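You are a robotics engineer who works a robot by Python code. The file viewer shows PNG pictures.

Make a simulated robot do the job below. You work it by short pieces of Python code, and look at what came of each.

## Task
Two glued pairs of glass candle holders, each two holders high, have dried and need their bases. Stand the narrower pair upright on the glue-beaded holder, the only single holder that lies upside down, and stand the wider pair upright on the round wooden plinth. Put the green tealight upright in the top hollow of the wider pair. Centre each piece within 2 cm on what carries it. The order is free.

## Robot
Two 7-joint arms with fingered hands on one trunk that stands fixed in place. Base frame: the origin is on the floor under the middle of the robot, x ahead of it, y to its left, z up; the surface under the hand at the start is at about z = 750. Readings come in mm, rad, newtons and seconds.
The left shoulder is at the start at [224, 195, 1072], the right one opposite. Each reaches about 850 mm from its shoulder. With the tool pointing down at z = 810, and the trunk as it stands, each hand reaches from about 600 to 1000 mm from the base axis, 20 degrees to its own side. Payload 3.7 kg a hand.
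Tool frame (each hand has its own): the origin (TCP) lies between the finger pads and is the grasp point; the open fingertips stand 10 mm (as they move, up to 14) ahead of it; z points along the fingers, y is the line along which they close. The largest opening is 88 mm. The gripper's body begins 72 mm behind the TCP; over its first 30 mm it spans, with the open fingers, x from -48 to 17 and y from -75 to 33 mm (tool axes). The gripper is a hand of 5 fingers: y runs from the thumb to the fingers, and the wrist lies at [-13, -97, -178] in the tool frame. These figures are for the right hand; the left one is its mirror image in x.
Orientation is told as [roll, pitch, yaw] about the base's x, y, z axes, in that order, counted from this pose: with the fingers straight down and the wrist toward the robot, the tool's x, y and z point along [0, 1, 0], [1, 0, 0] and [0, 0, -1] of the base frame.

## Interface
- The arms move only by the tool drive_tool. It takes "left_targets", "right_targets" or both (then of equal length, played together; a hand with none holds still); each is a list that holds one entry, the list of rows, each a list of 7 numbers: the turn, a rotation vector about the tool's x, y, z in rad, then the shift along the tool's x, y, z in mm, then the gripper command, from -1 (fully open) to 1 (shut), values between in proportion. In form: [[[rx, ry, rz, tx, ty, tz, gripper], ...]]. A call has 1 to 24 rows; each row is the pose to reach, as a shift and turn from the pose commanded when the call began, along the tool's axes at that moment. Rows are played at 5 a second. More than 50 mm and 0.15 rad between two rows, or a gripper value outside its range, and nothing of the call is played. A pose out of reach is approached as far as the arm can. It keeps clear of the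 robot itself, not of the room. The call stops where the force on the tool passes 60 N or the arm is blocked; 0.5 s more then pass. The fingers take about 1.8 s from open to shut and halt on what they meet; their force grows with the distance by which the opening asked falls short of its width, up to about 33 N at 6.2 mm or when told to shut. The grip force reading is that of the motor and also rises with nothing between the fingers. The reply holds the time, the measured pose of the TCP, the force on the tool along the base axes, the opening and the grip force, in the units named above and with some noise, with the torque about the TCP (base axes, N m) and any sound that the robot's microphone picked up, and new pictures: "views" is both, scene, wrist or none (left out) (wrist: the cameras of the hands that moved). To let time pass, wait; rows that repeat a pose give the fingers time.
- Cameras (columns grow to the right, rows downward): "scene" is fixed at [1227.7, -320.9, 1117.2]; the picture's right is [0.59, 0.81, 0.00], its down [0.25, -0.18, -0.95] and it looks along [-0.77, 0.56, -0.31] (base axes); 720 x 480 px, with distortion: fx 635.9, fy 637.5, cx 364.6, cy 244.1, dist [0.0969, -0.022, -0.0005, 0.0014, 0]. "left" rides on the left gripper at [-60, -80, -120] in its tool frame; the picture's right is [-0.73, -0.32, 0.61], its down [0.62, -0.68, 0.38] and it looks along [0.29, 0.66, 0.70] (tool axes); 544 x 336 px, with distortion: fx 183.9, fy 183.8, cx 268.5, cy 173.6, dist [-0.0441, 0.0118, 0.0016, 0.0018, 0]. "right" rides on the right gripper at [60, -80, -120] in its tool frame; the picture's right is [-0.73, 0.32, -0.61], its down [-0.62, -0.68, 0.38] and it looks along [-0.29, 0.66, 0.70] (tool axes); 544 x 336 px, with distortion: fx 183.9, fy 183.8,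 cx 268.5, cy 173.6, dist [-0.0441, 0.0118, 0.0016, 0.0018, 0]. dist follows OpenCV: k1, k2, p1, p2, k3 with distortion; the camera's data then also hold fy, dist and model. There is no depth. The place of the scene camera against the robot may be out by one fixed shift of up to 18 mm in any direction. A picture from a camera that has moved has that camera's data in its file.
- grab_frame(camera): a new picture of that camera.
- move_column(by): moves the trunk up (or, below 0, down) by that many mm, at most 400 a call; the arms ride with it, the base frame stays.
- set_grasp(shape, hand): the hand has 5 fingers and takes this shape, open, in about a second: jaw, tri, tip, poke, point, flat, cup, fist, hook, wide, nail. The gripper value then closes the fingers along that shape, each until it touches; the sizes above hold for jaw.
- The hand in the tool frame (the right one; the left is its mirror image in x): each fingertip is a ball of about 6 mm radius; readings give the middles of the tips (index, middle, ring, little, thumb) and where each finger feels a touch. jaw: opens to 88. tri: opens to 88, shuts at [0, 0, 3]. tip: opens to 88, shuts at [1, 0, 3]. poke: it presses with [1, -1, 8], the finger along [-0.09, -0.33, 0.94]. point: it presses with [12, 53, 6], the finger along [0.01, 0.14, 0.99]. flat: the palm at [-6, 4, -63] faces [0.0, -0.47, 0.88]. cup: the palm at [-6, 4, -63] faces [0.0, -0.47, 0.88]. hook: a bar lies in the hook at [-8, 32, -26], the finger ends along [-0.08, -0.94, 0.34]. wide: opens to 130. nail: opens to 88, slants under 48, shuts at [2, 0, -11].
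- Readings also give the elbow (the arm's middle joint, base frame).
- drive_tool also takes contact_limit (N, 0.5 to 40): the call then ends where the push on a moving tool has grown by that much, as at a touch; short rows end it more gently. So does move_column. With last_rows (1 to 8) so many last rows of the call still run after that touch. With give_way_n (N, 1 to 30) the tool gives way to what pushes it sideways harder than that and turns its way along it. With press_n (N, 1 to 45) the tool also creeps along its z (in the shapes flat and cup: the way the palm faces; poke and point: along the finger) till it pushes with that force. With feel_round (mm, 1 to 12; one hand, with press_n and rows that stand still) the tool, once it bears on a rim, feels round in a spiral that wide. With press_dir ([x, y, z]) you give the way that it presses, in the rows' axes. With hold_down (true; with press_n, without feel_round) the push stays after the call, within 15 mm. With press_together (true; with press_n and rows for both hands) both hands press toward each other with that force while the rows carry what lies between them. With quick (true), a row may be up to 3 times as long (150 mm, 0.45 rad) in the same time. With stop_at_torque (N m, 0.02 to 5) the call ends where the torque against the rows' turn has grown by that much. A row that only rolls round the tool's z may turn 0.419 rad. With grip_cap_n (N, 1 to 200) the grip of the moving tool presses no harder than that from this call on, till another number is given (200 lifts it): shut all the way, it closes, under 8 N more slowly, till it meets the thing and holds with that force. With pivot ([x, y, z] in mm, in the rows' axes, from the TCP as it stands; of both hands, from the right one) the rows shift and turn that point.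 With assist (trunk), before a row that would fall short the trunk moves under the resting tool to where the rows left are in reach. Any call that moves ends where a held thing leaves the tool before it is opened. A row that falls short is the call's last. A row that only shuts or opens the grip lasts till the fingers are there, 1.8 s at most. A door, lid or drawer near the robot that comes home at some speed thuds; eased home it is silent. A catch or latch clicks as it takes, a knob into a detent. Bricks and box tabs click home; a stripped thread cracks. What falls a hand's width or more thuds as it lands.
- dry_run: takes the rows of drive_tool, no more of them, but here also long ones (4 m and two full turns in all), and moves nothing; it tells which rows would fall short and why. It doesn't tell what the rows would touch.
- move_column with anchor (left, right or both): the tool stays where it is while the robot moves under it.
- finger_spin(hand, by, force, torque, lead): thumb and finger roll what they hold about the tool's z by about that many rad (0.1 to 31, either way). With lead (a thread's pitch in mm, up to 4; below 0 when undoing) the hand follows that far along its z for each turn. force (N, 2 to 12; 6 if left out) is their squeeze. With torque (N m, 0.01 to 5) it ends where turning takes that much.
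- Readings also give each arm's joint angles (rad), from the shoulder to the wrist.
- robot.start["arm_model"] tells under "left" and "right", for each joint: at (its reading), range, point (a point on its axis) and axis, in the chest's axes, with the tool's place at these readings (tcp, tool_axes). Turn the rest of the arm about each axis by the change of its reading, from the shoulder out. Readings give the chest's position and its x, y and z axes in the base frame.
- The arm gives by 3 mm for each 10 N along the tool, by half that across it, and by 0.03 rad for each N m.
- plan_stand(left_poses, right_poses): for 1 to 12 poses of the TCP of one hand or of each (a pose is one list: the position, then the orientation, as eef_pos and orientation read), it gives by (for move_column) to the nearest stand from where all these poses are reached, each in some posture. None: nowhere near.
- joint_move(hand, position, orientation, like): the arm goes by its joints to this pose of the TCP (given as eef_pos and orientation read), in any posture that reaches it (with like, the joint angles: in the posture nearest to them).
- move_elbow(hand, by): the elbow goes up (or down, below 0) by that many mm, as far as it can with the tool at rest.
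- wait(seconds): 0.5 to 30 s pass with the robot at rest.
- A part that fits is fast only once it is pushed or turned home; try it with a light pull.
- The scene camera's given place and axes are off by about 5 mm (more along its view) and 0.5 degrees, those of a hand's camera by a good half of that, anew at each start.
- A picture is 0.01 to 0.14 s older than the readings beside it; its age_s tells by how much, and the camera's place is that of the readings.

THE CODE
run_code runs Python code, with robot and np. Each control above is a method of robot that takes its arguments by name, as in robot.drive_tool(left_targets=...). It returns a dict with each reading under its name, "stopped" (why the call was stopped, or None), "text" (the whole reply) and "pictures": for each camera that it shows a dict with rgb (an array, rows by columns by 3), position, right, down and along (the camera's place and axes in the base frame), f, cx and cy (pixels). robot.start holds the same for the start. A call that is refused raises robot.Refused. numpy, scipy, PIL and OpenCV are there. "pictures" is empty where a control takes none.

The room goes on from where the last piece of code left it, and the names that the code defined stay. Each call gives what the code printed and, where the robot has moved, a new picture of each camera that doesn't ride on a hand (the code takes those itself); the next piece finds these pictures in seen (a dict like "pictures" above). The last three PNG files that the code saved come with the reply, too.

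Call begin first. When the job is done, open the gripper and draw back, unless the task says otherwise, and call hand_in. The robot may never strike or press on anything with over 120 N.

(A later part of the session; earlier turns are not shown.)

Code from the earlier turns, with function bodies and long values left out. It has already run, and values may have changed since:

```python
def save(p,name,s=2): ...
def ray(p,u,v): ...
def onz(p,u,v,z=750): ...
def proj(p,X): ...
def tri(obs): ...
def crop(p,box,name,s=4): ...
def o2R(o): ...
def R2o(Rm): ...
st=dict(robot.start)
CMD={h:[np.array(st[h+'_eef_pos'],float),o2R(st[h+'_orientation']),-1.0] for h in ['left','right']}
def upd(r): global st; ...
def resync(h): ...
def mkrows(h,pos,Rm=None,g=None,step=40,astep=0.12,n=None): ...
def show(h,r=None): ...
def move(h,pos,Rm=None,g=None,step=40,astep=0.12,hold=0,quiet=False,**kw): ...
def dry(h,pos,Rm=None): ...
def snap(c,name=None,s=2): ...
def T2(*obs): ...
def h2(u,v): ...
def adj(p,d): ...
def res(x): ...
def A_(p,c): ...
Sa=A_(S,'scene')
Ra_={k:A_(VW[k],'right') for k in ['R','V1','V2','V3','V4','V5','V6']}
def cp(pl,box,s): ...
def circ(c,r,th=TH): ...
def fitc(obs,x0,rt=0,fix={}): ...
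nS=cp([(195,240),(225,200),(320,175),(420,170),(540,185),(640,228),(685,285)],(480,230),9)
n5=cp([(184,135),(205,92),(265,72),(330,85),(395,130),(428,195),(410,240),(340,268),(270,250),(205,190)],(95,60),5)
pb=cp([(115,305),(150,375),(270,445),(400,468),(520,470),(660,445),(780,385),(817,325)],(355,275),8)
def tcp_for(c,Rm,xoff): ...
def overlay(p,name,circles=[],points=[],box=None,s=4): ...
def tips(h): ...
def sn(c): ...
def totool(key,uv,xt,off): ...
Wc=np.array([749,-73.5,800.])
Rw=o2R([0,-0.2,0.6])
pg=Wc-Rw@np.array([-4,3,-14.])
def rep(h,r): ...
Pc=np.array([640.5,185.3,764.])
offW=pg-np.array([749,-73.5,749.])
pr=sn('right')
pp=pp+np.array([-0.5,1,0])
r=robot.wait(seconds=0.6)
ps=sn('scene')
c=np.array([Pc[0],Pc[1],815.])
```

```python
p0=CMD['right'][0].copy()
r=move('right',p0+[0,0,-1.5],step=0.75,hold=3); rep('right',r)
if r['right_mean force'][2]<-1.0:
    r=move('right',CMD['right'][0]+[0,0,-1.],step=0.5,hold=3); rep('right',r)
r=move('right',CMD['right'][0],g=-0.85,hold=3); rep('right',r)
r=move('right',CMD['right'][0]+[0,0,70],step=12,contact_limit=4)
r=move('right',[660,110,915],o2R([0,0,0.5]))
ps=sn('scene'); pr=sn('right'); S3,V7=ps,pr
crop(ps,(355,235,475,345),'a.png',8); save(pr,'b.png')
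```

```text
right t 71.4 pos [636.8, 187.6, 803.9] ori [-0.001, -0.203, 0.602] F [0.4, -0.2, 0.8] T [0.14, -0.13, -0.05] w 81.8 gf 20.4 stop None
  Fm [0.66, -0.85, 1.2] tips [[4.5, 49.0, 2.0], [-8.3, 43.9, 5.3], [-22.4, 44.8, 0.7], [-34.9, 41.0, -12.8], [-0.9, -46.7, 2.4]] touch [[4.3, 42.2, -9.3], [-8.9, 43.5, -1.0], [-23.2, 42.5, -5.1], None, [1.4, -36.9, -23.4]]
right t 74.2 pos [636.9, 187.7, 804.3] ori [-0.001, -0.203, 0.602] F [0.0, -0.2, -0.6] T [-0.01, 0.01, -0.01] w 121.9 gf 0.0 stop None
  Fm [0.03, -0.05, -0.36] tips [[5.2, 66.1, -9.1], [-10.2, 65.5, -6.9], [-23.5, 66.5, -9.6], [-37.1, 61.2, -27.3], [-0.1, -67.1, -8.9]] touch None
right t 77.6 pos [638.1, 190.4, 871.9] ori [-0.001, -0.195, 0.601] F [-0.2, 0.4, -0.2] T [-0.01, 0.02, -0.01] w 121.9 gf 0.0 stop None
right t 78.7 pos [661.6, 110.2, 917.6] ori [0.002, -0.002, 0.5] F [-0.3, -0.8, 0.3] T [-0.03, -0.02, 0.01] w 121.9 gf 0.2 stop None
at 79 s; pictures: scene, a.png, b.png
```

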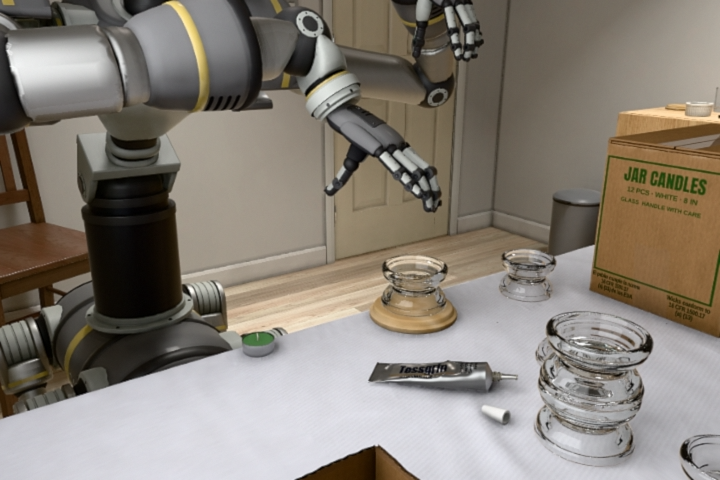

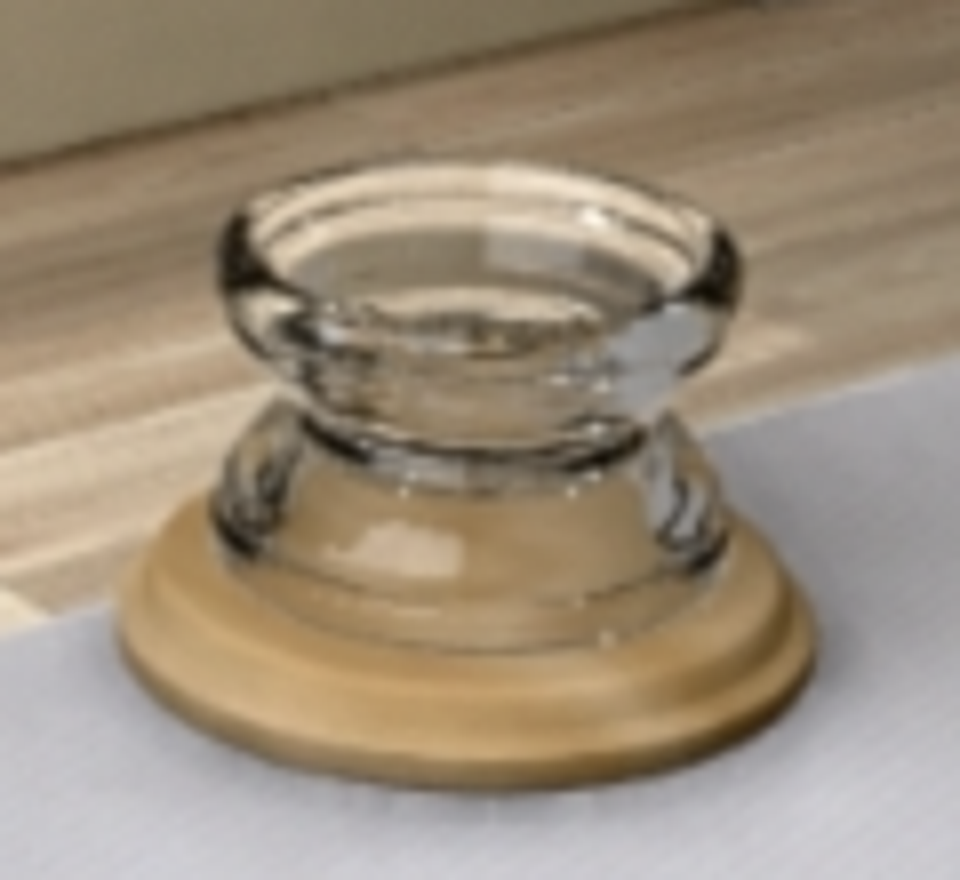

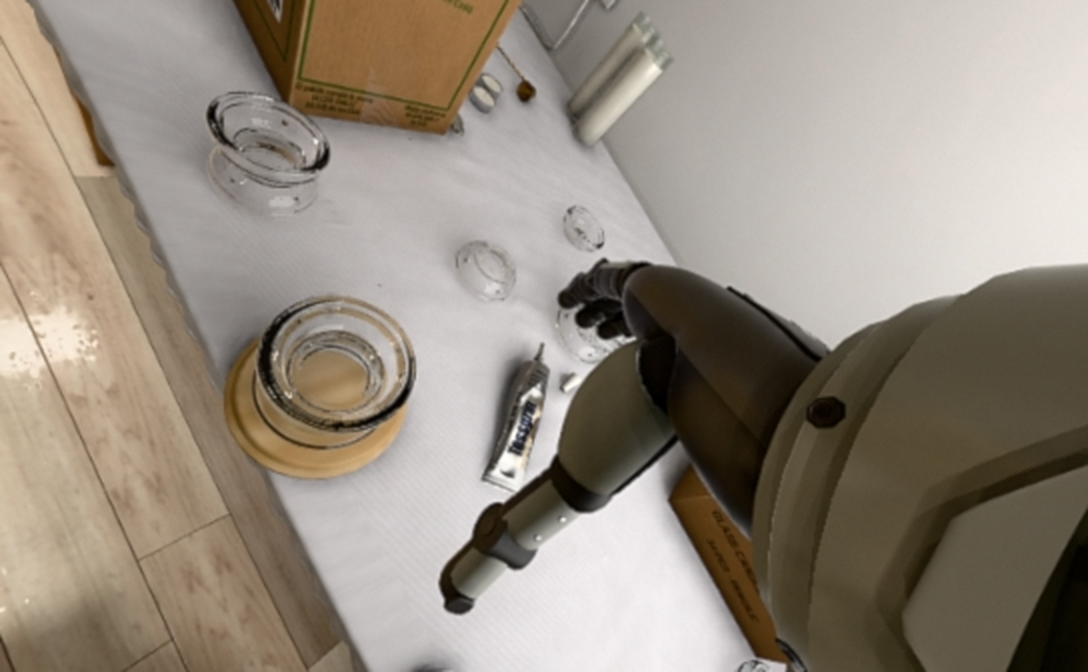

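```python
wS3=cp([(220,255),(250,200),(350,168),(470,158),(600,172),(700,210),(742,265),(738,305)],(355,235),8)
w7=[h2(*a) for a in [(256,365),(272,320),(305,299),(340,295),(385,315),(410,345),(416,375),(400,412),(360,432),(320,429),(280,408)]]
print('wide top',fitc([(S3,wS3),(V7,w7)],[641,185,818,43],4.5))
p7=[h2(*a) for a in [(223,400),(232,368),(250,345),(232,435),(265,467),(315,479),(365,467),(395,440)]]
print('plinth',fitc([(V7,p7),(Sa,pb)],[641,185,752,58],0))
n7=[h2(*a) for a in [(206,118),(215,98),(245,91),(285,103),(318,128),(330,155),(318,178),(285,186),(245,172),(217,145)]]
print('narrow top',fitc([(Sa,nS),(Ra_['V5'],n5),(V7,n7)],[670,370,800,38],4.))
Rt=o2R([0,0,0.55])
move('right',[630,0,880],Rt)
r=robot.set_grasp(shape='tri',hand='right'); upd(r); CMD['right'][2]=-1
Tc=np.array([614,-28.3,765.])
move('right',[Tc[0],Tc[1],800],Rt,g=-0.35,step=25,hold=3)
rep('right',st)
ps=sn('scene'); pr=sn('right'); S4,V8=ps,pr
overlay(ps,'b.png',[(Tc,19)],tips('right'),(190,240,330,380),6)
overlay(pr,'c.png',[(Tc,19)],tips('right'),(160,130,330,300),6)
```

```text
wide top (array([643.2, 183.9, 815.8,  42.9]), array([-1.4,  0.3,  0. ,  0.3,  0.4,  0.4,  0.2,  0.6,  0.5,  0.2,  0.1,  0.2, -1.8, -1. ,  0.3,  1.7,  0.8, -0.7, -0.6]))
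plinth (array([644.3, 181.8, 751.9,  58.4]), array([ 0.4,  0.1,  0.2,  0.3,  0.1, -0.3,  0.5,  0.6, -1.2, -0.6,  1.1,  0.8,  0.4, -0.7, -1.4,  0.3]))
narrow top (array([674.9, 368.5, 797.8,  38.7]), array([-2.1, -0.1,  0.6,  1.2,  1.5,  0.4, -0.3, -0.3,  1.1,  2.6,  2.7,  1. , -1.4, -3.1, -0.4, -0.1, -1.8, -1.9, -1.5, -0.8, -1. , -0.9, -0.1,  2.3,  4.6,
        3.2, -0.4]))
right t 79.8 pos [628.9, -1.8, 881.4] ori [-0.003, -0.005, 0.55] F [-0.1, 0.2, 0.3] T [0.03, 0.0, 0.03] w 121.9 gf 0.1 stop None
right t 82.5 pos [612.1, -30.0, 800.2] ori [-0.001, -0.005, 0.55] F [0.8, 0.4, 0.5] T [0.03, -0.01, -0.03] w 57.5 gf 0.1 stop None
  Fm [0.12, -0.01, -0.4] tips [[6.6, 36.2, 4.3], [-6.5, 34.4, 3.7], [-19.9, -6.4, -45.8], [-30.4, -6.7, -51.4], [0.4, -36.2, 1.8]] touch [[4.3, 42.2, -9.3], [-8.9, 43.5, -1.0], [-23.2, 42.5, -5.1], None, [1.4, -36.9, -23.4]]
at 83 s; pictures: scene, b.png, c.png
```

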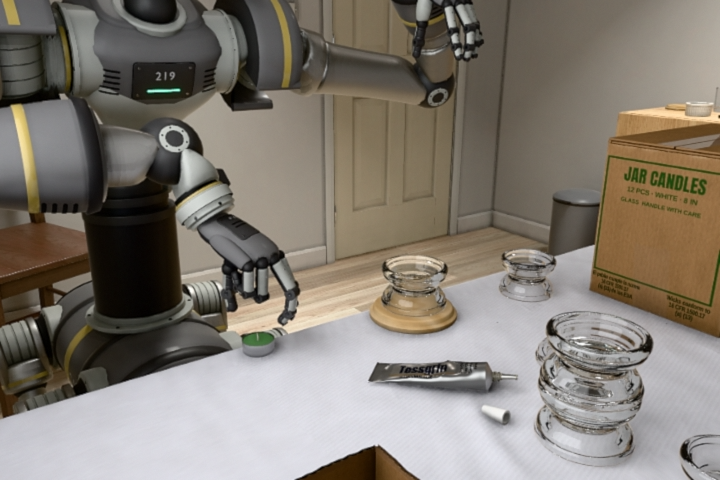

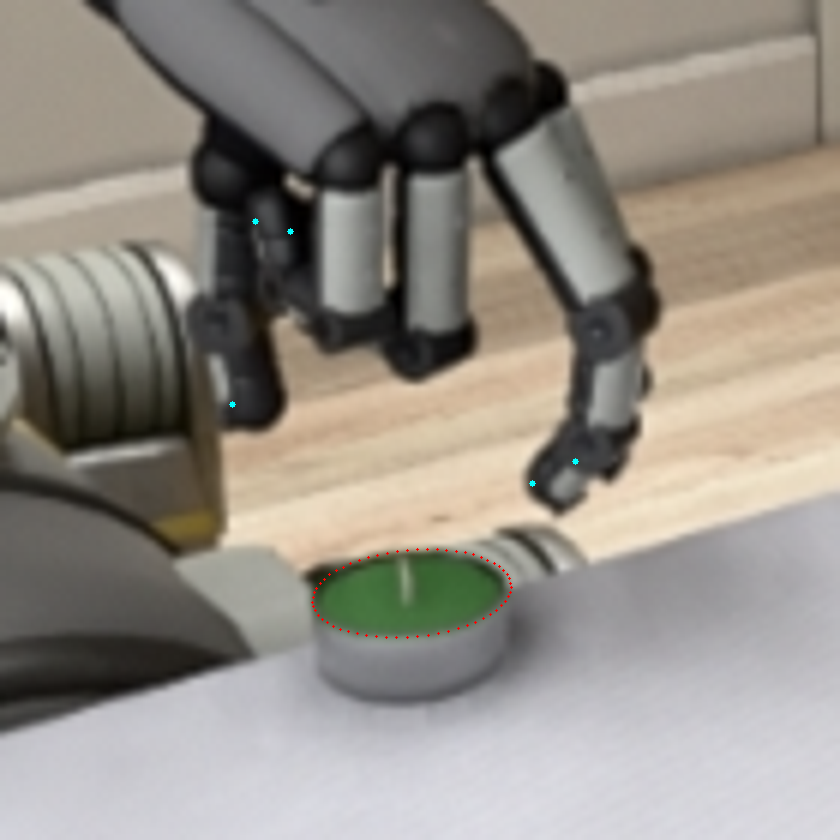

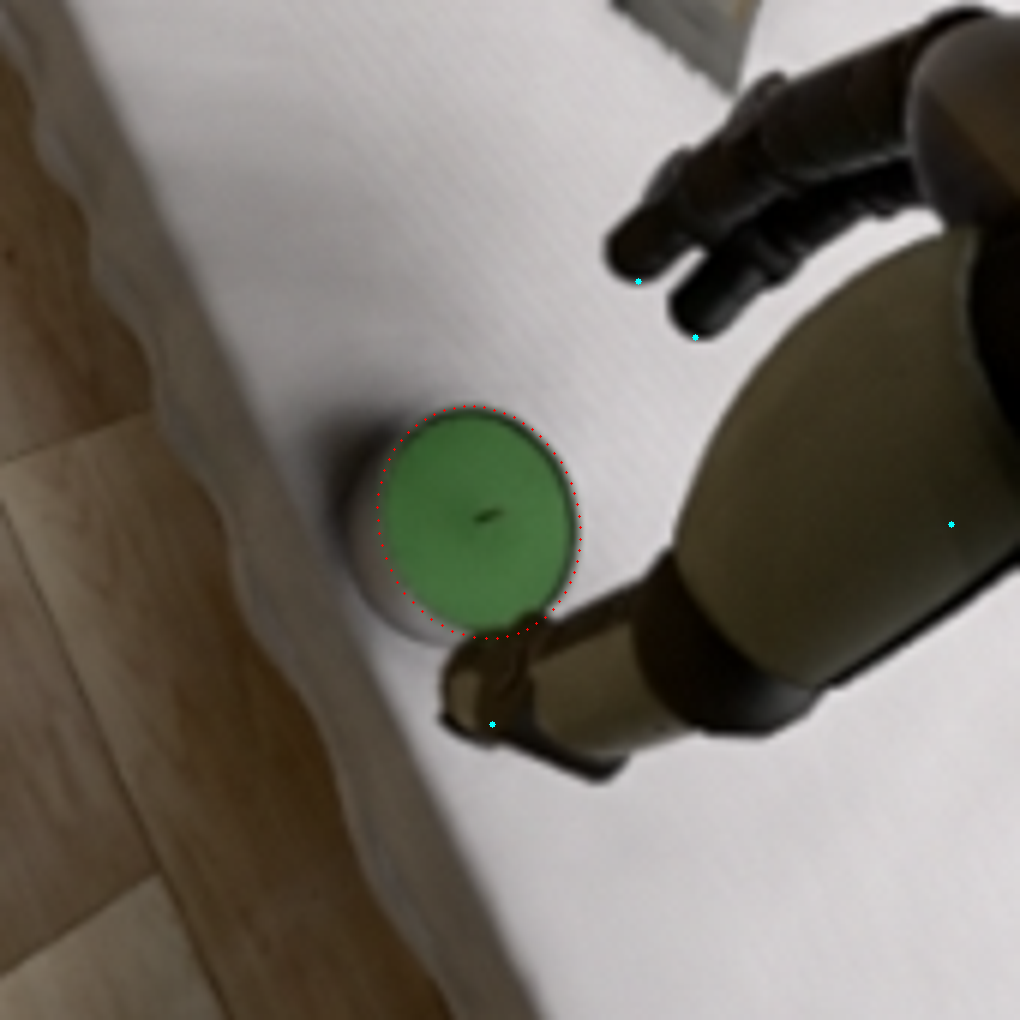

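```python
pt=np.array([Tc[0],Tc[1],763.5])-Rt[:,1]*3
move('right',[pt[0],pt[1],775],Rt,step=10,hold=1,contact_limit=3)
r=move('right',pt,Rt,step=4,hold=2,contact_limit=3)
e=pt-np.array(r['right_eef_pos']); print(e)
r=move('right',pt,Rt,g=0.6,hold=5,grip_cap_n=6); rep('right',r)
ps=sn('scene'); pr=sn('right')
overlay(ps,'b.png',[(Tc,19)],tips('right'),(190,260,330,380),6)
overlay(pr,'c.png',[(Tc,19)],tips('right'),(160,130,330,300),6)
```

```text
right t 84.1 pos [612.4, -28.5, 776.7] ori [-0.001, -0.005, 0.55] F [0.8, 0.0, -0.6] T [-0.02, 0.02, 0.01] w 57.5 gf 0.1 stop None
right t 85.2 pos [611.4, -29.5, 764.9] ori [-0.001, -0.005, 0.55] F [0.2, -0.5, -0.1] T [0.01, 0.02, 0.0] w 57.5 gf 0.0 stop None
[ 0.042 -0.368 -1.4  ]
right t 87.4 pos [611.4, -29.7, 764.7] ori [-0.001, -0.003, 0.55] F [-0.1, -0.3, 0.3] T [0.02, 0.01, 0.01] w 31.9 gf 6.1 stop None
  Fm [0.11, -0.04, -0.01] tips [[7.0, 20.5, 3.0], [-7.0, 21.9, 2.7], [-22.2, -6.2, -52.9], [-30.8, -6.7, -57.8], [0.0, -22.8, 1.8]] touch [[5.5, 16.9, 3.4], [-6.5, 18.4, 3.5], None, None, [-1.6, -19.5, 2.4]]
at 87 s; pictures: scene, b.png, c.png
```

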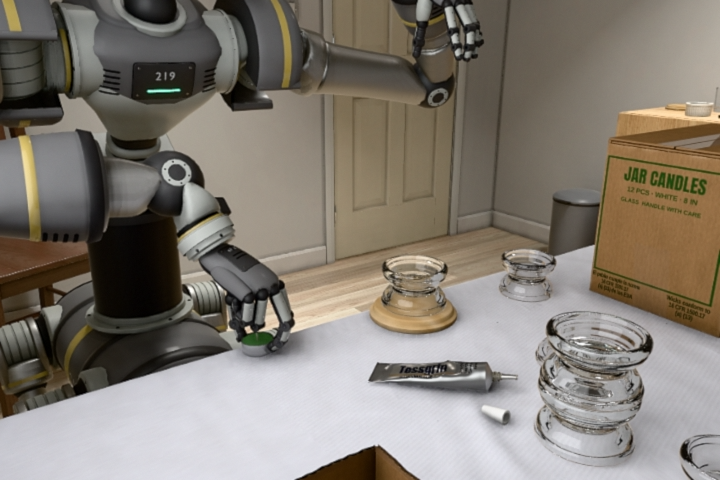

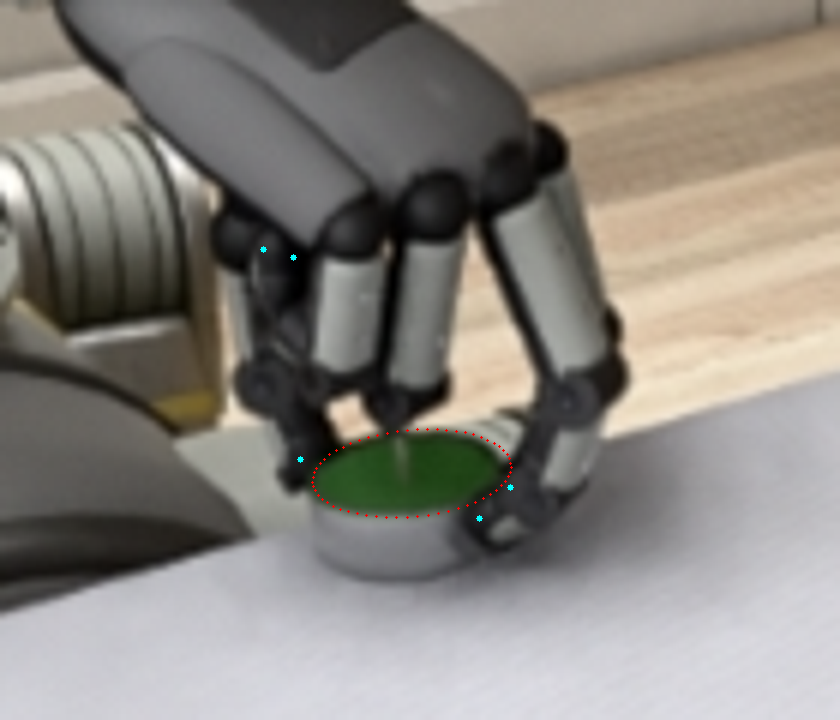

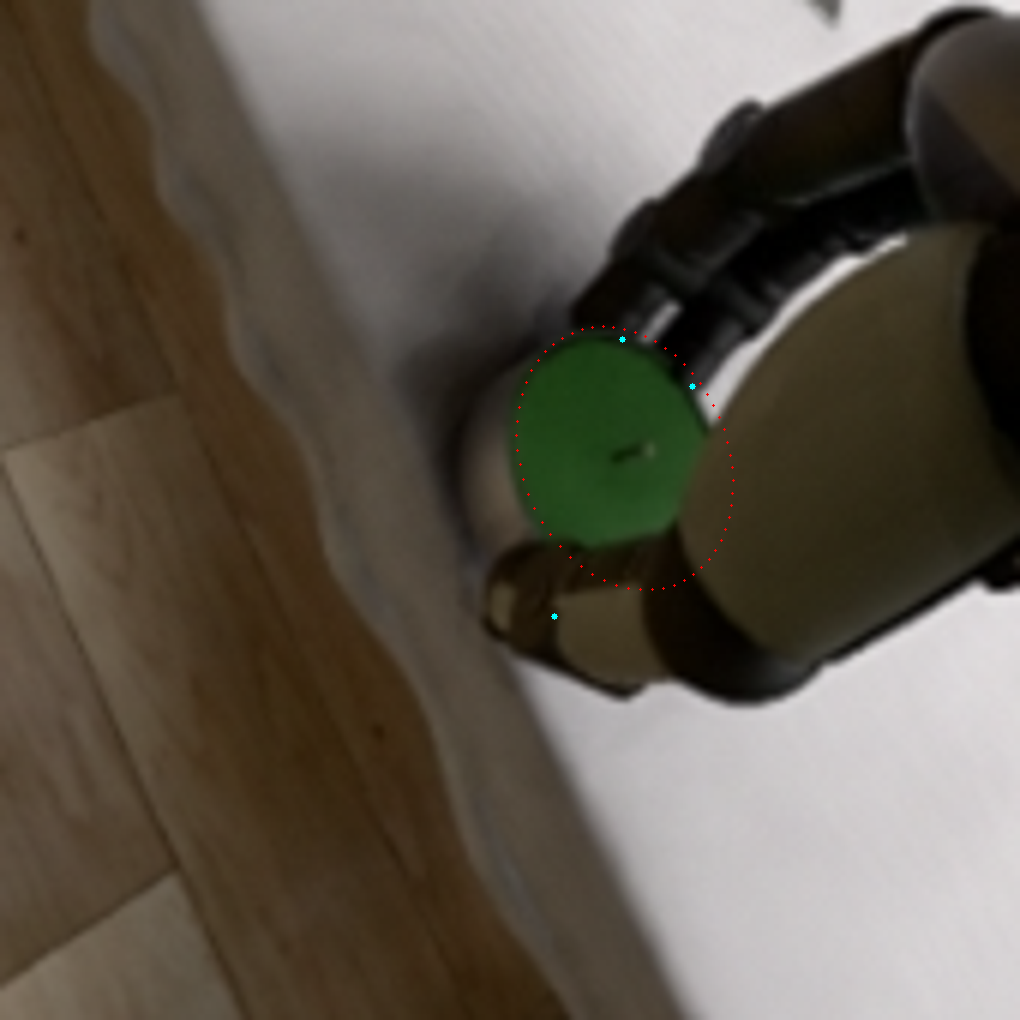

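```python
r=move('right',pt+[0,0,10],Rt,step=4,hold=5); rep('right',r)
ps=sn('scene'); pr=sn('right')
overlay(ps,'b.png',[(Tc+[0,0,10],19),(Tc+[0,0,-6],19)],tips('right'),(190,260,330,380),6)
overlay(pr,'c.png',[(Tc+[0,0,10],19)],tips('right'),(160,130,330,300),6)
```

```text
right t 89.1 pos [610.3, -29.8, 773.9] ori [-0.001, -0.005, 0.55] F [0.3, 0.6, -0.1] T [-0.04, -0.01, -0.02] w 31.5 gf 6.5 stop None
  Fm [-0.08, 0.02, -0.32] tips [[7.5, 21.0, 3.1], [-7.0, 21.9, 2.7], [-21.3, -4.1, -54.8], [-31.9, -5.2, -59.5], [0.0, -22.8, 1.8]] touch [[4.5, 16.7, 3.3], [-5.3, 17.4, 2.4], None, None, [-0.4, -19.1, 1.8]]
at 89 s; pictures: scene, b.png, c.png
```

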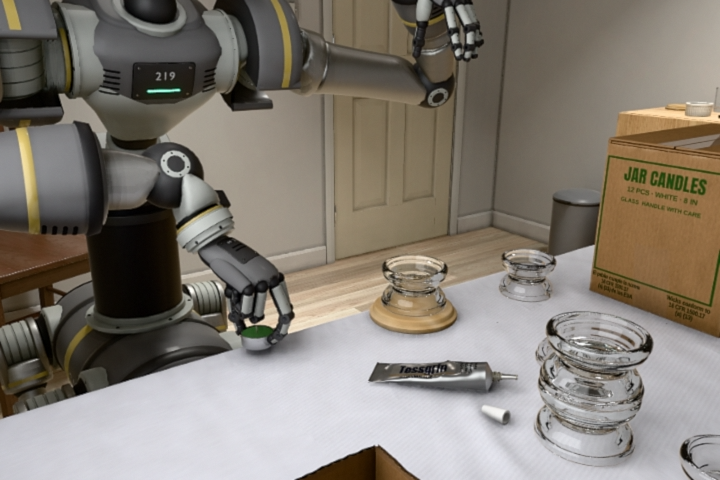

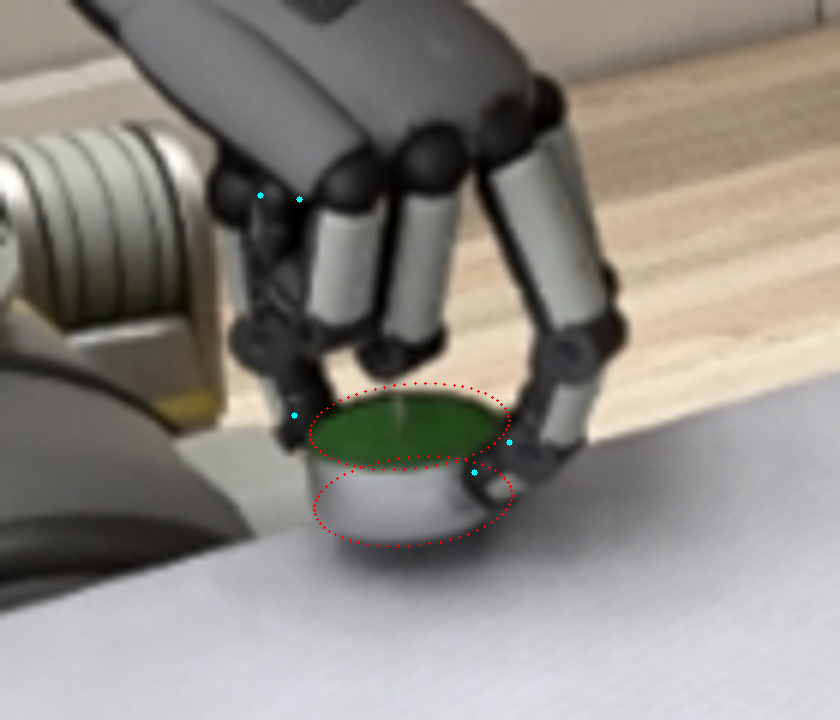

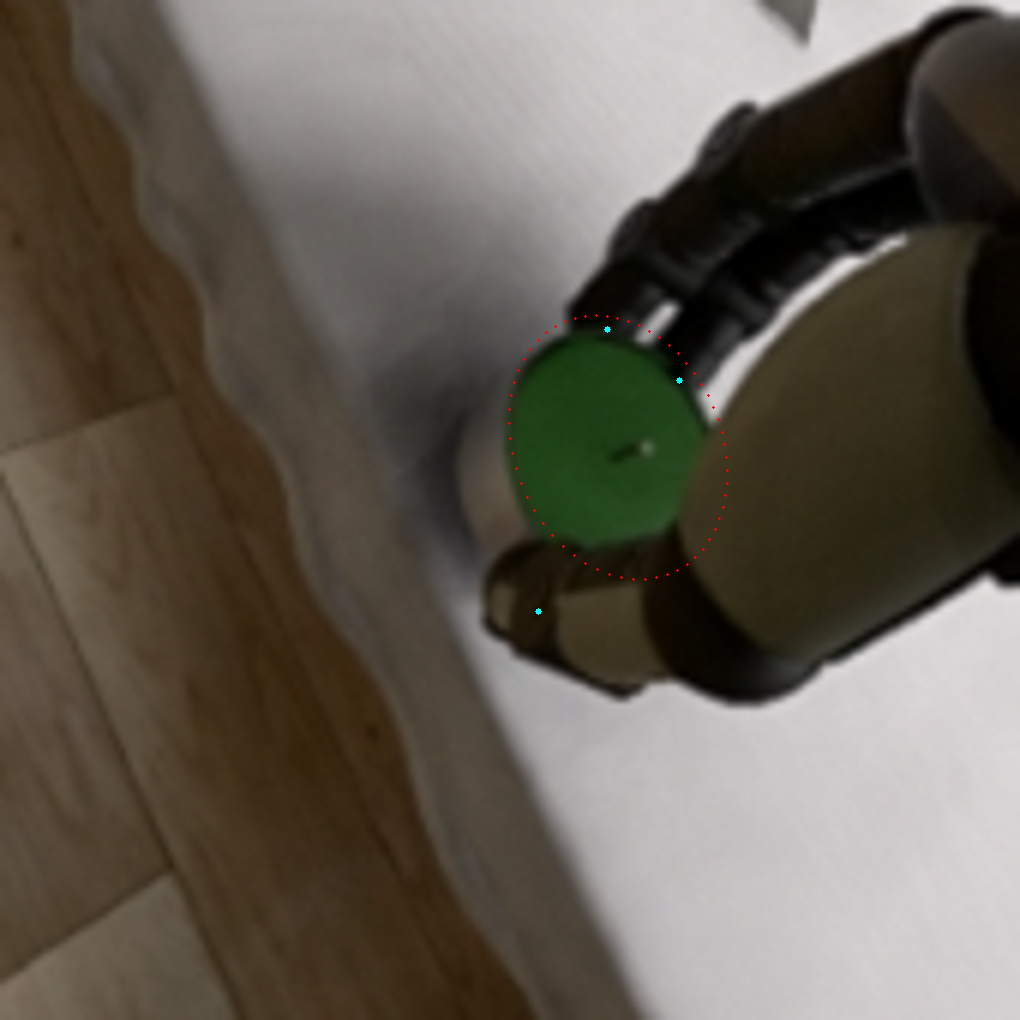

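```python
Hc=np.array([642.7,184.2,816.5])
ph=Hc-Rt[:,1]*3.0
move('right',[640,-10,800],Rt,step=12)
move('right',[650,70,865],Rt,step=18)
move('right',[ph[0],ph[1],865],Rt,step=18)
r=move('right',[ph[0],ph[1],843],Rt,step=8,hold=2,contact_limit=2); rep('right',r)
ps=sn('scene'); pr=sn('right')
tc=np.array(r['right_eef_pos'])+Rt[:,1]*1.5
overlay(ps,'b.png',[(Hc,43),(tc,19)],tips('right'),(345,190,485,340),6)
overlay(pr,'c.png',[(Hc,43),(tc,19),(Hc-[0,0,16],22)],tips('right'),(160,130,330,300),6)
```

```text
right t 90.4 pos [640.2, -8.5, 802.3] ori [-0.001, -0.003, 0.55] F [0.2, 0.2, -0.4] T [0.02, -0.02, 0.02] w 31.5 gf 5.9 stop None
right t 92.1 pos [649.3, 71.7, 865.7] ori [-0.001, -0.003, 0.55] F [0.4, 0.1, 0.1] T [0.0, 0.02, -0.02] w 31.9 gf 6.1 stop None
right t 94.0 pos [640.1, 183.5, 865.9] ori [-0.003, -0.003, 0.55] F [-0.1, -0.3, -0.5] T [0.0, 0.01, 0.03] w 32.2 gf 5.6 stop None
right t 95.4 pos [640.9, 182.6, 842.0] ori [-0.001, -0.003, 0.55] F [-0.3, -0.2, -0.2] T [-0.01, 0.03, 0.0] w 32.2 gf 5.9 stop None
  Fm [0.14, -0.44, -0.59] tips [[7.2, 20.4, 3.3], [-6.8, 22.4, 2.9], [-21.3, -4.1, -54.8], [-31.9, -5.2, -59.5], [-0.1, -23.1, 2.8]] touch [[4.5, 16.5, 3.5], [-5.9, 17.6, 3.6], None, None, [-1.3, -18.7, 1.6]]
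at 95 s; pictures: scene, b.png, c.png
```

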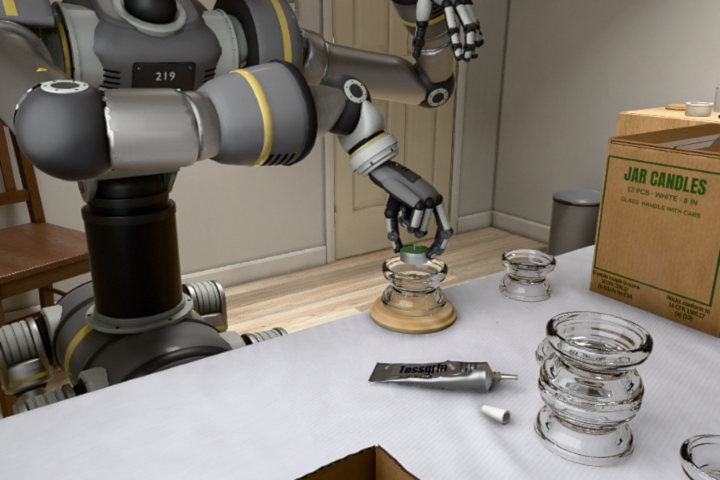

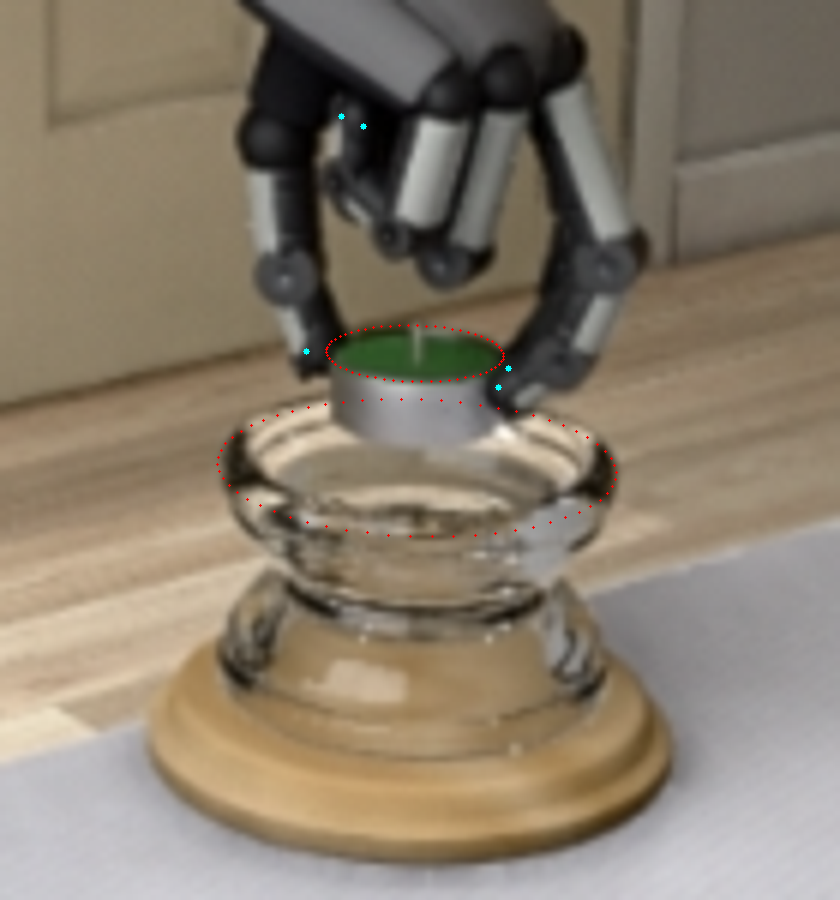

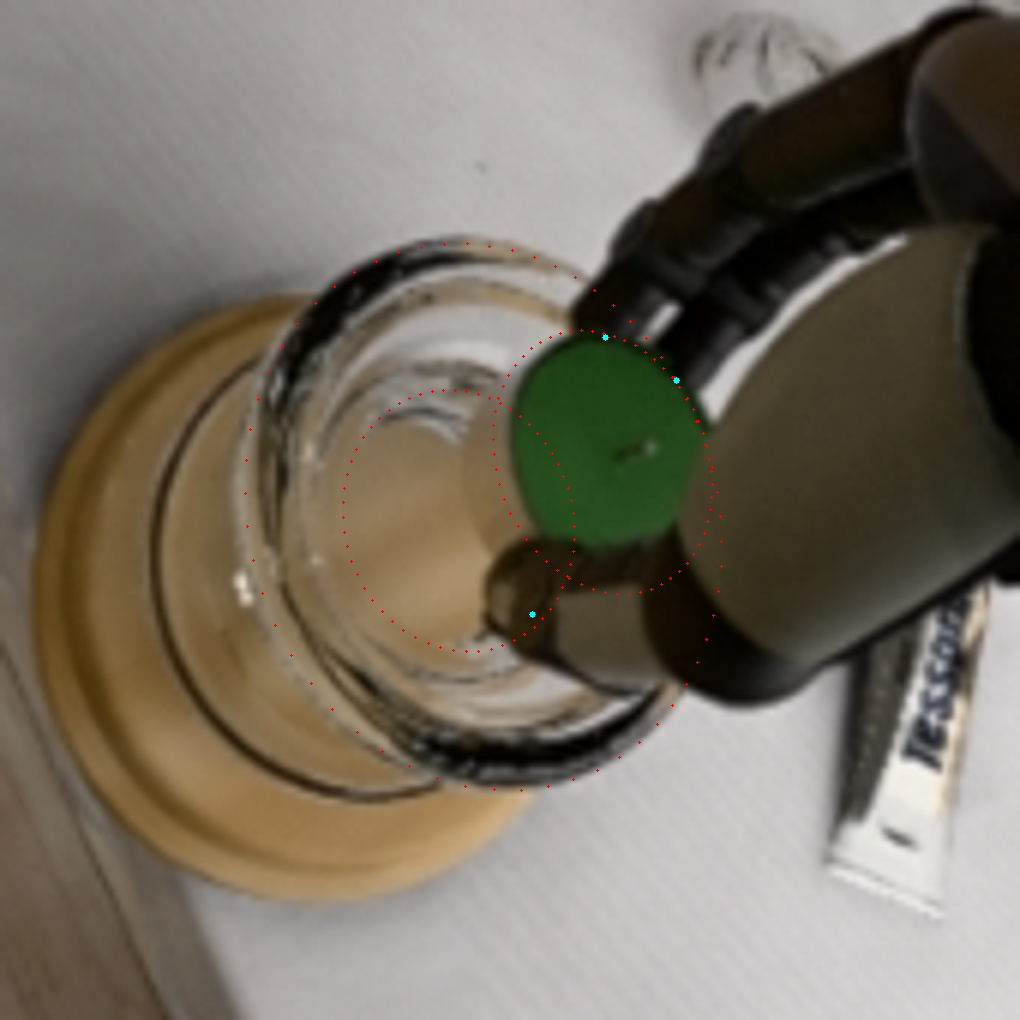

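```python
ph2=ph-Rt[:,1]*0.5
r=move('right',[ph2[0],ph2[1],830],Rt,step=4,hold=2,contact_limit=2); rep('right',r)
if not r['stopped']:
    r=move('right',[ph2[0],ph2[1],812],Rt,step=1.0,contact_limit=1.5,quiet=True)
r=robot.wait(seconds=0.6); upd(r); show('right',r); rep('right',r)
ps=sn('scene'); pr=sn('right')
tc=np.array(r['right_eef_pos'])+Rt[:,1]*1.5
overlay(ps,'b.png',[(Hc,43),(tc,19)],tips('right'),(345,200,485,340),7)
overlay(pr,'c.png',[(Hc,43),(tc,19)],tips('right'),(160,130,330,300),6)
```

```text
right t 96.8 pos [640.0, 183.8, 831.1] ori [-0.001, -0.005, 0.55] F [0.3, 1.2, -0.2] T [0.01, -0.02, -0.04] w 32.2 gf 5.9 stop None
  Fm [-0.09, -0.2, -0.29] tips [[7.2, 20.4, 3.3], [-6.8, 22.4, 2.9], [-21.3, -4.1, -54.8], [-31.9, -5.2, -59.5], [-0.1, -23.1, 2.8]] touch [[5.7, 17.1, 3.2], [-5.7, 17.5, 3.3], None, None, [-1.6, -18.1, 2.0]]
!! off 8.23614457560169 0.005099019309305051
time: 99.6
left_eef_pos: [485.7, 348.2, 1074.3]
left_orientation: [-0.001, 0.003, 0.001]
left_wrist_force: [-0.2, 0.1, -0.7]
left_torque: [-0.01, -0.01, -0.01]
left_width: 87.6
left_grip_force: 0.1
left_shape: jaw
left_fingertips: [[-5.0, 49.1, 1.3], [8.4, 50.1, 2.6], [22.8, 49.9, -0.1], [35.6, 48.0, -16.0], [-0.3, -50.5, 1.1]]
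left_joint angles: [1.028, 1.299, 0.576, 2.377, 1.611, -1.977, 0.705]
left_elbow: [273.1, 520.4, 1014.5]
right_eef_pos: [639.7, 181.6, 820.2]
right_orientation: [-0.001, -0.005, 0.55]
right_wrist_force: [-0.5, 0.1, 0.6]
right_torque: [0.05, 0.0, -0.01]
right_width: 32.2
right_grip_force: 6.2
right_shape: tri
right_fingertips: [[7.2, 20.4, 3.3], [-6.8, 22.4, 2.9], [-21.3, -4.1, -54.8], [-31.9, -5.2, -59.5], [-0.1, -23.1, 2.8]]
right_touch: [[4.7, 17.0, 3.4], [-5.7, 17.5, 3.8], -, -, [-1.7, -17.9, 2.2]]
right_joint angles: [1.979, 0.066, -1.559, 1.691, -2.381, 1.3, -1.997]
right_elbow: [547.7, -188.2, 996.3]
right joints allow a turn about the tool's z of: [1.571, -0.698]
trunk travel left (down, up): [-100.0, 315.0]
chest position: [208.1, 0.5, 1083.9]
chest axes: [[0.8051, 0.0, -0.5931], [0.0, 1.0, 0.0], [0.5931, 0.0, 0.8051]]
stopped in row 11 (right hand): the force on the tool changed by as much as was asked; the commanded pose now lies on the row's line, as far along as the tool got
right t 100.2 pos [639.8, 181.6, 820.2] ori [-0.001, -0.005, 0.55] F [0.3, -1.1, 1.2] T [0.0, 0.0, 0.04] w 32.2 gf 6.3 stop None
  Fm [-0.46, -0.11, 0.51] tips [[7.2, 20.4, 3.3], [-6.8, 22.4, 2.9], [-21.3, -4.1, -54.8], [-31.9, -5.2, -59.5], [-0.1, -23.1, 2.8]] touch [[4.9, 17.8, 2.9], [-5.9, 17.9, 3.4], None, None, [-0.1, -18.0, 2.7]]
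at 100 s; pictures: scene, b.png, c.png
```

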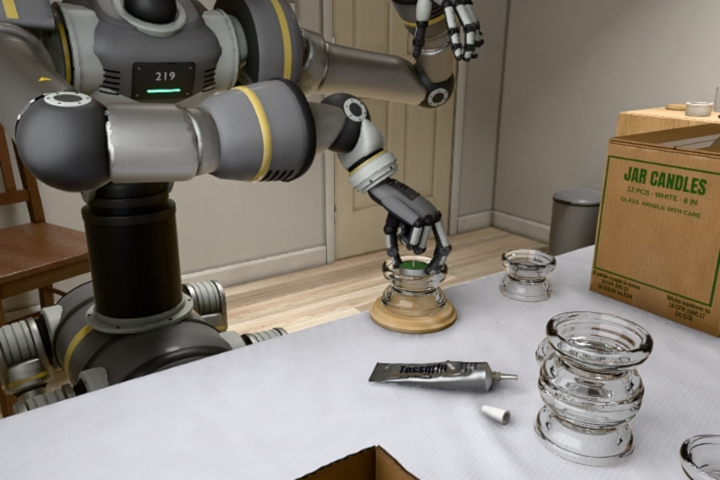

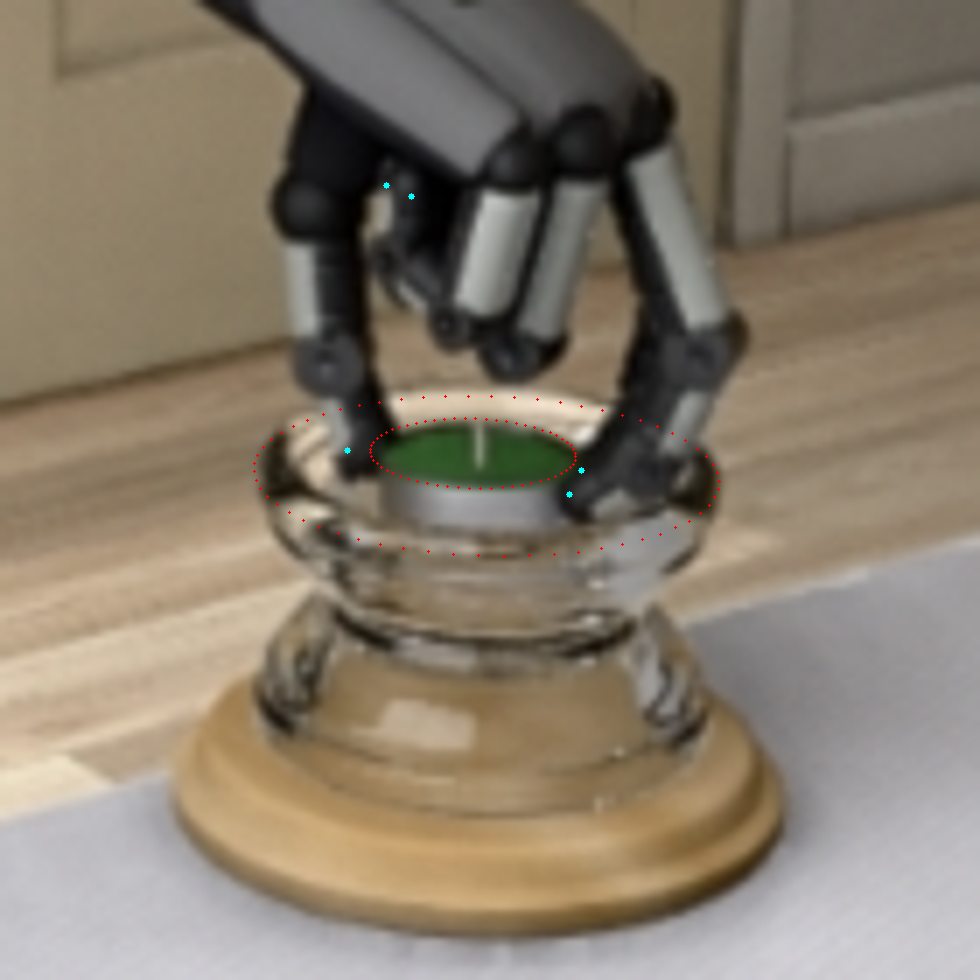

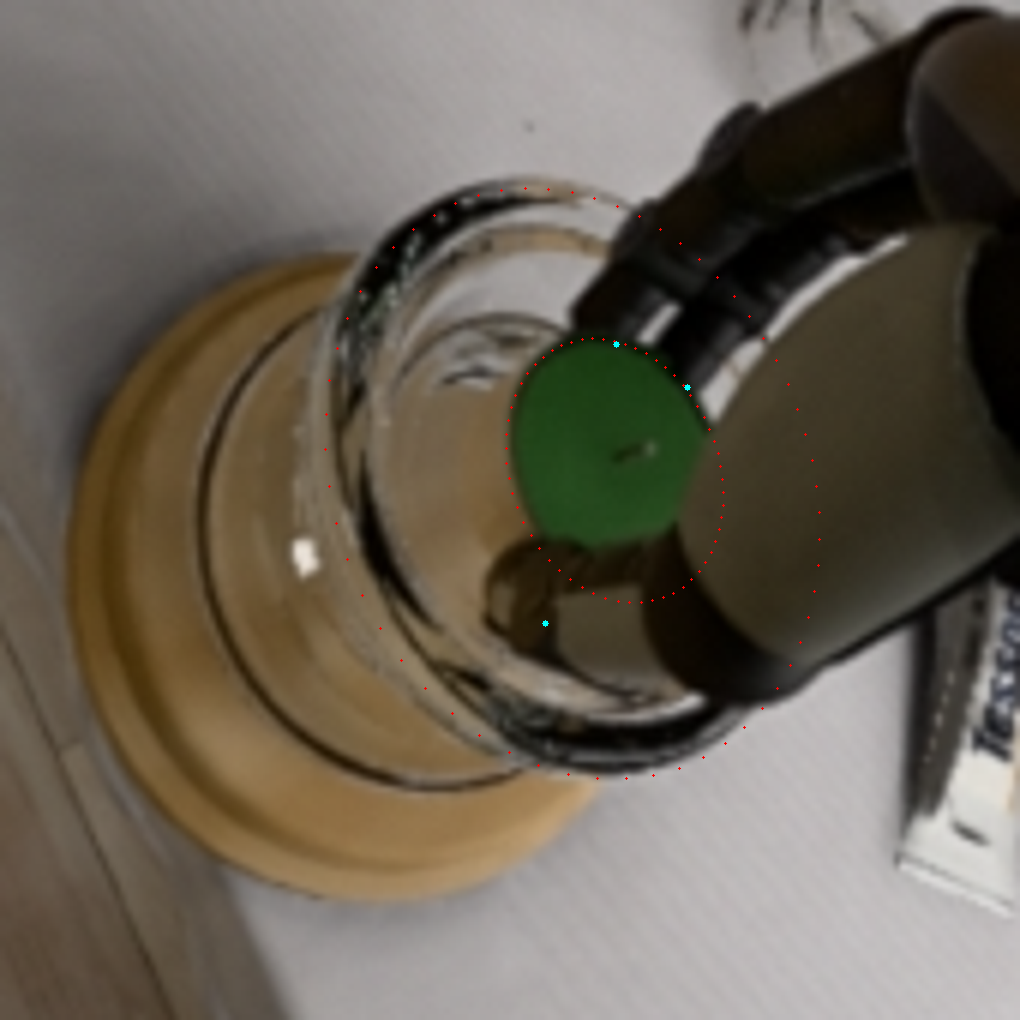

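```python
p0=CMD['right'][0].copy()
r=move('right',p0-Rt[:,1]*1.5+[0,0,1.5],Rt,g=0.04,hold=3); rep('right',r)
ps=sn('scene'); crop(ps,(345,200,485,340),'a.png',7)
print(r['text'][-300:])
```

```text
right t 101.5 pos [638.4, 182.4, 822.7] ori [-0.004, 0.006, 0.549] F [1.2, 1.4, 0.8] T [0.0, 0.0, -0.01] w 39.4 gf 0.0 stop None
  Fm [0.31, 0.38, 0.03] tips [[7.9, 26.1, 3.3], [-6.6, 26.7, 2.9], [-21.3, -4.1, -54.8], [-31.9, -5.2, -59.5], [-0.4, -26.5, 1.8]] touch [None, None, None, None, [3.1, -33.8, 3.5]]
, -1.555, 1.693, -2.37, 1.309, -1.998]
right_elbow: [549.9, -187.2, 1000.0]
right joints allow a turn about the tool's z of: [1.571, -0.698]
trunk travel left (down, up): [-100.0, 315.0]
chest position: [208.2, 0.5, 1083.9]
chest axes: [[0.8051, 0.0, -0.5931], [0.0, 1.0, 0.0], [0.5931, 0.0, 0.8051]]
at 101 s; pictures: scene, a.png
```

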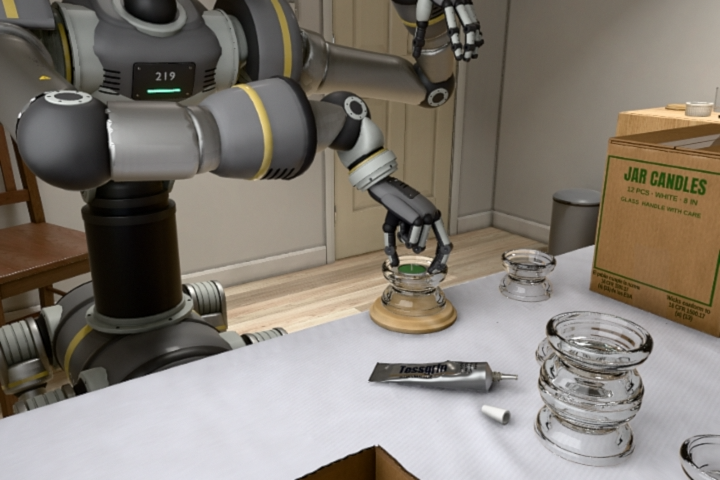

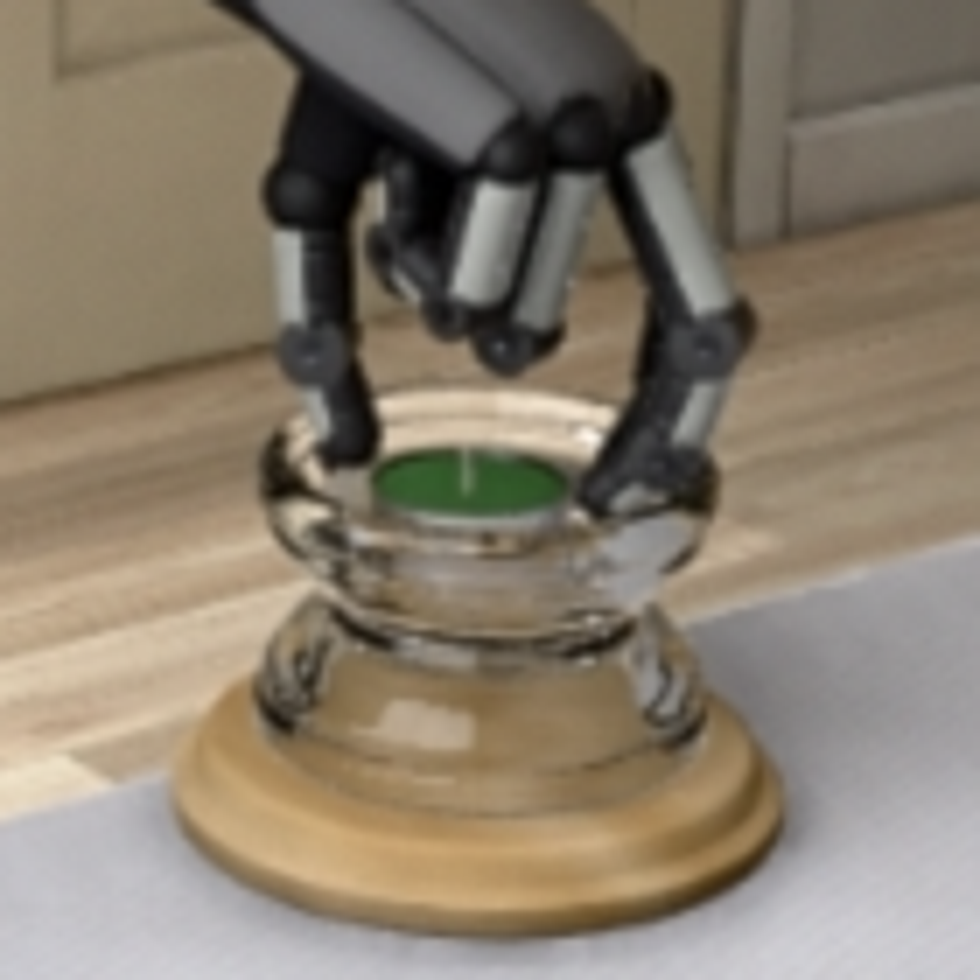

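```python
p0=CMD['right'][0].copy()
move('right',p0+Rt[:,1]*1.0+[0,0,20],Rt,step=5)
move('right',[650,150,910],Rt,step=20)
V9=sn('right'); crop(V9,(60,40,300,300),'a.png',4)
move('right',[790,210,905],o2R([0,0,0.55]),step=25)
V10=sn('right'); crop(V10,(130,130,290,270),'b.png',6)
move('right',[770,250,860],o2R([0,0,0.55]),step=20,contact_limit=4)
V11=sn('right'); crop(V11,(150,120,310,260),'c.png',6)
```

```text
right t 103.0 pos [640.0, 181.7, 840.6] ori [-0.008, 0.004, 0.548] F [-0.3, 0.2, -0.2] T [-0.01, 0.01, 0.01] w 42.2 gf 0.0 stop None
right t 104.4 pos [650.0, 150.4, 911.7] ori [-0.006, 0.006, 0.551] F [-0.4, 0.9, -0.3] T [0.02, -0.02, 0.0] w 42.2 gf 0.2 stop None
right t 106.3 pos [791.2, 211.9, 906.0] ori [-0.005, 0.007, 0.553] F [0.5, 0.3, 0.1] T [0.0, -0.03, -0.03] w 42.2 gf 0.0 stop None
right t 109.2 pos [769.9, 250.7, 858.6] ori [-0.008, 0.006, 0.55] F [-0.5, 0.6, 1.3] T [-0.03, 0.0, 0.01] w 42.2 gf 0.0 stop None
at 109 s; pictures: scene, a.png, b.png, c.png
```

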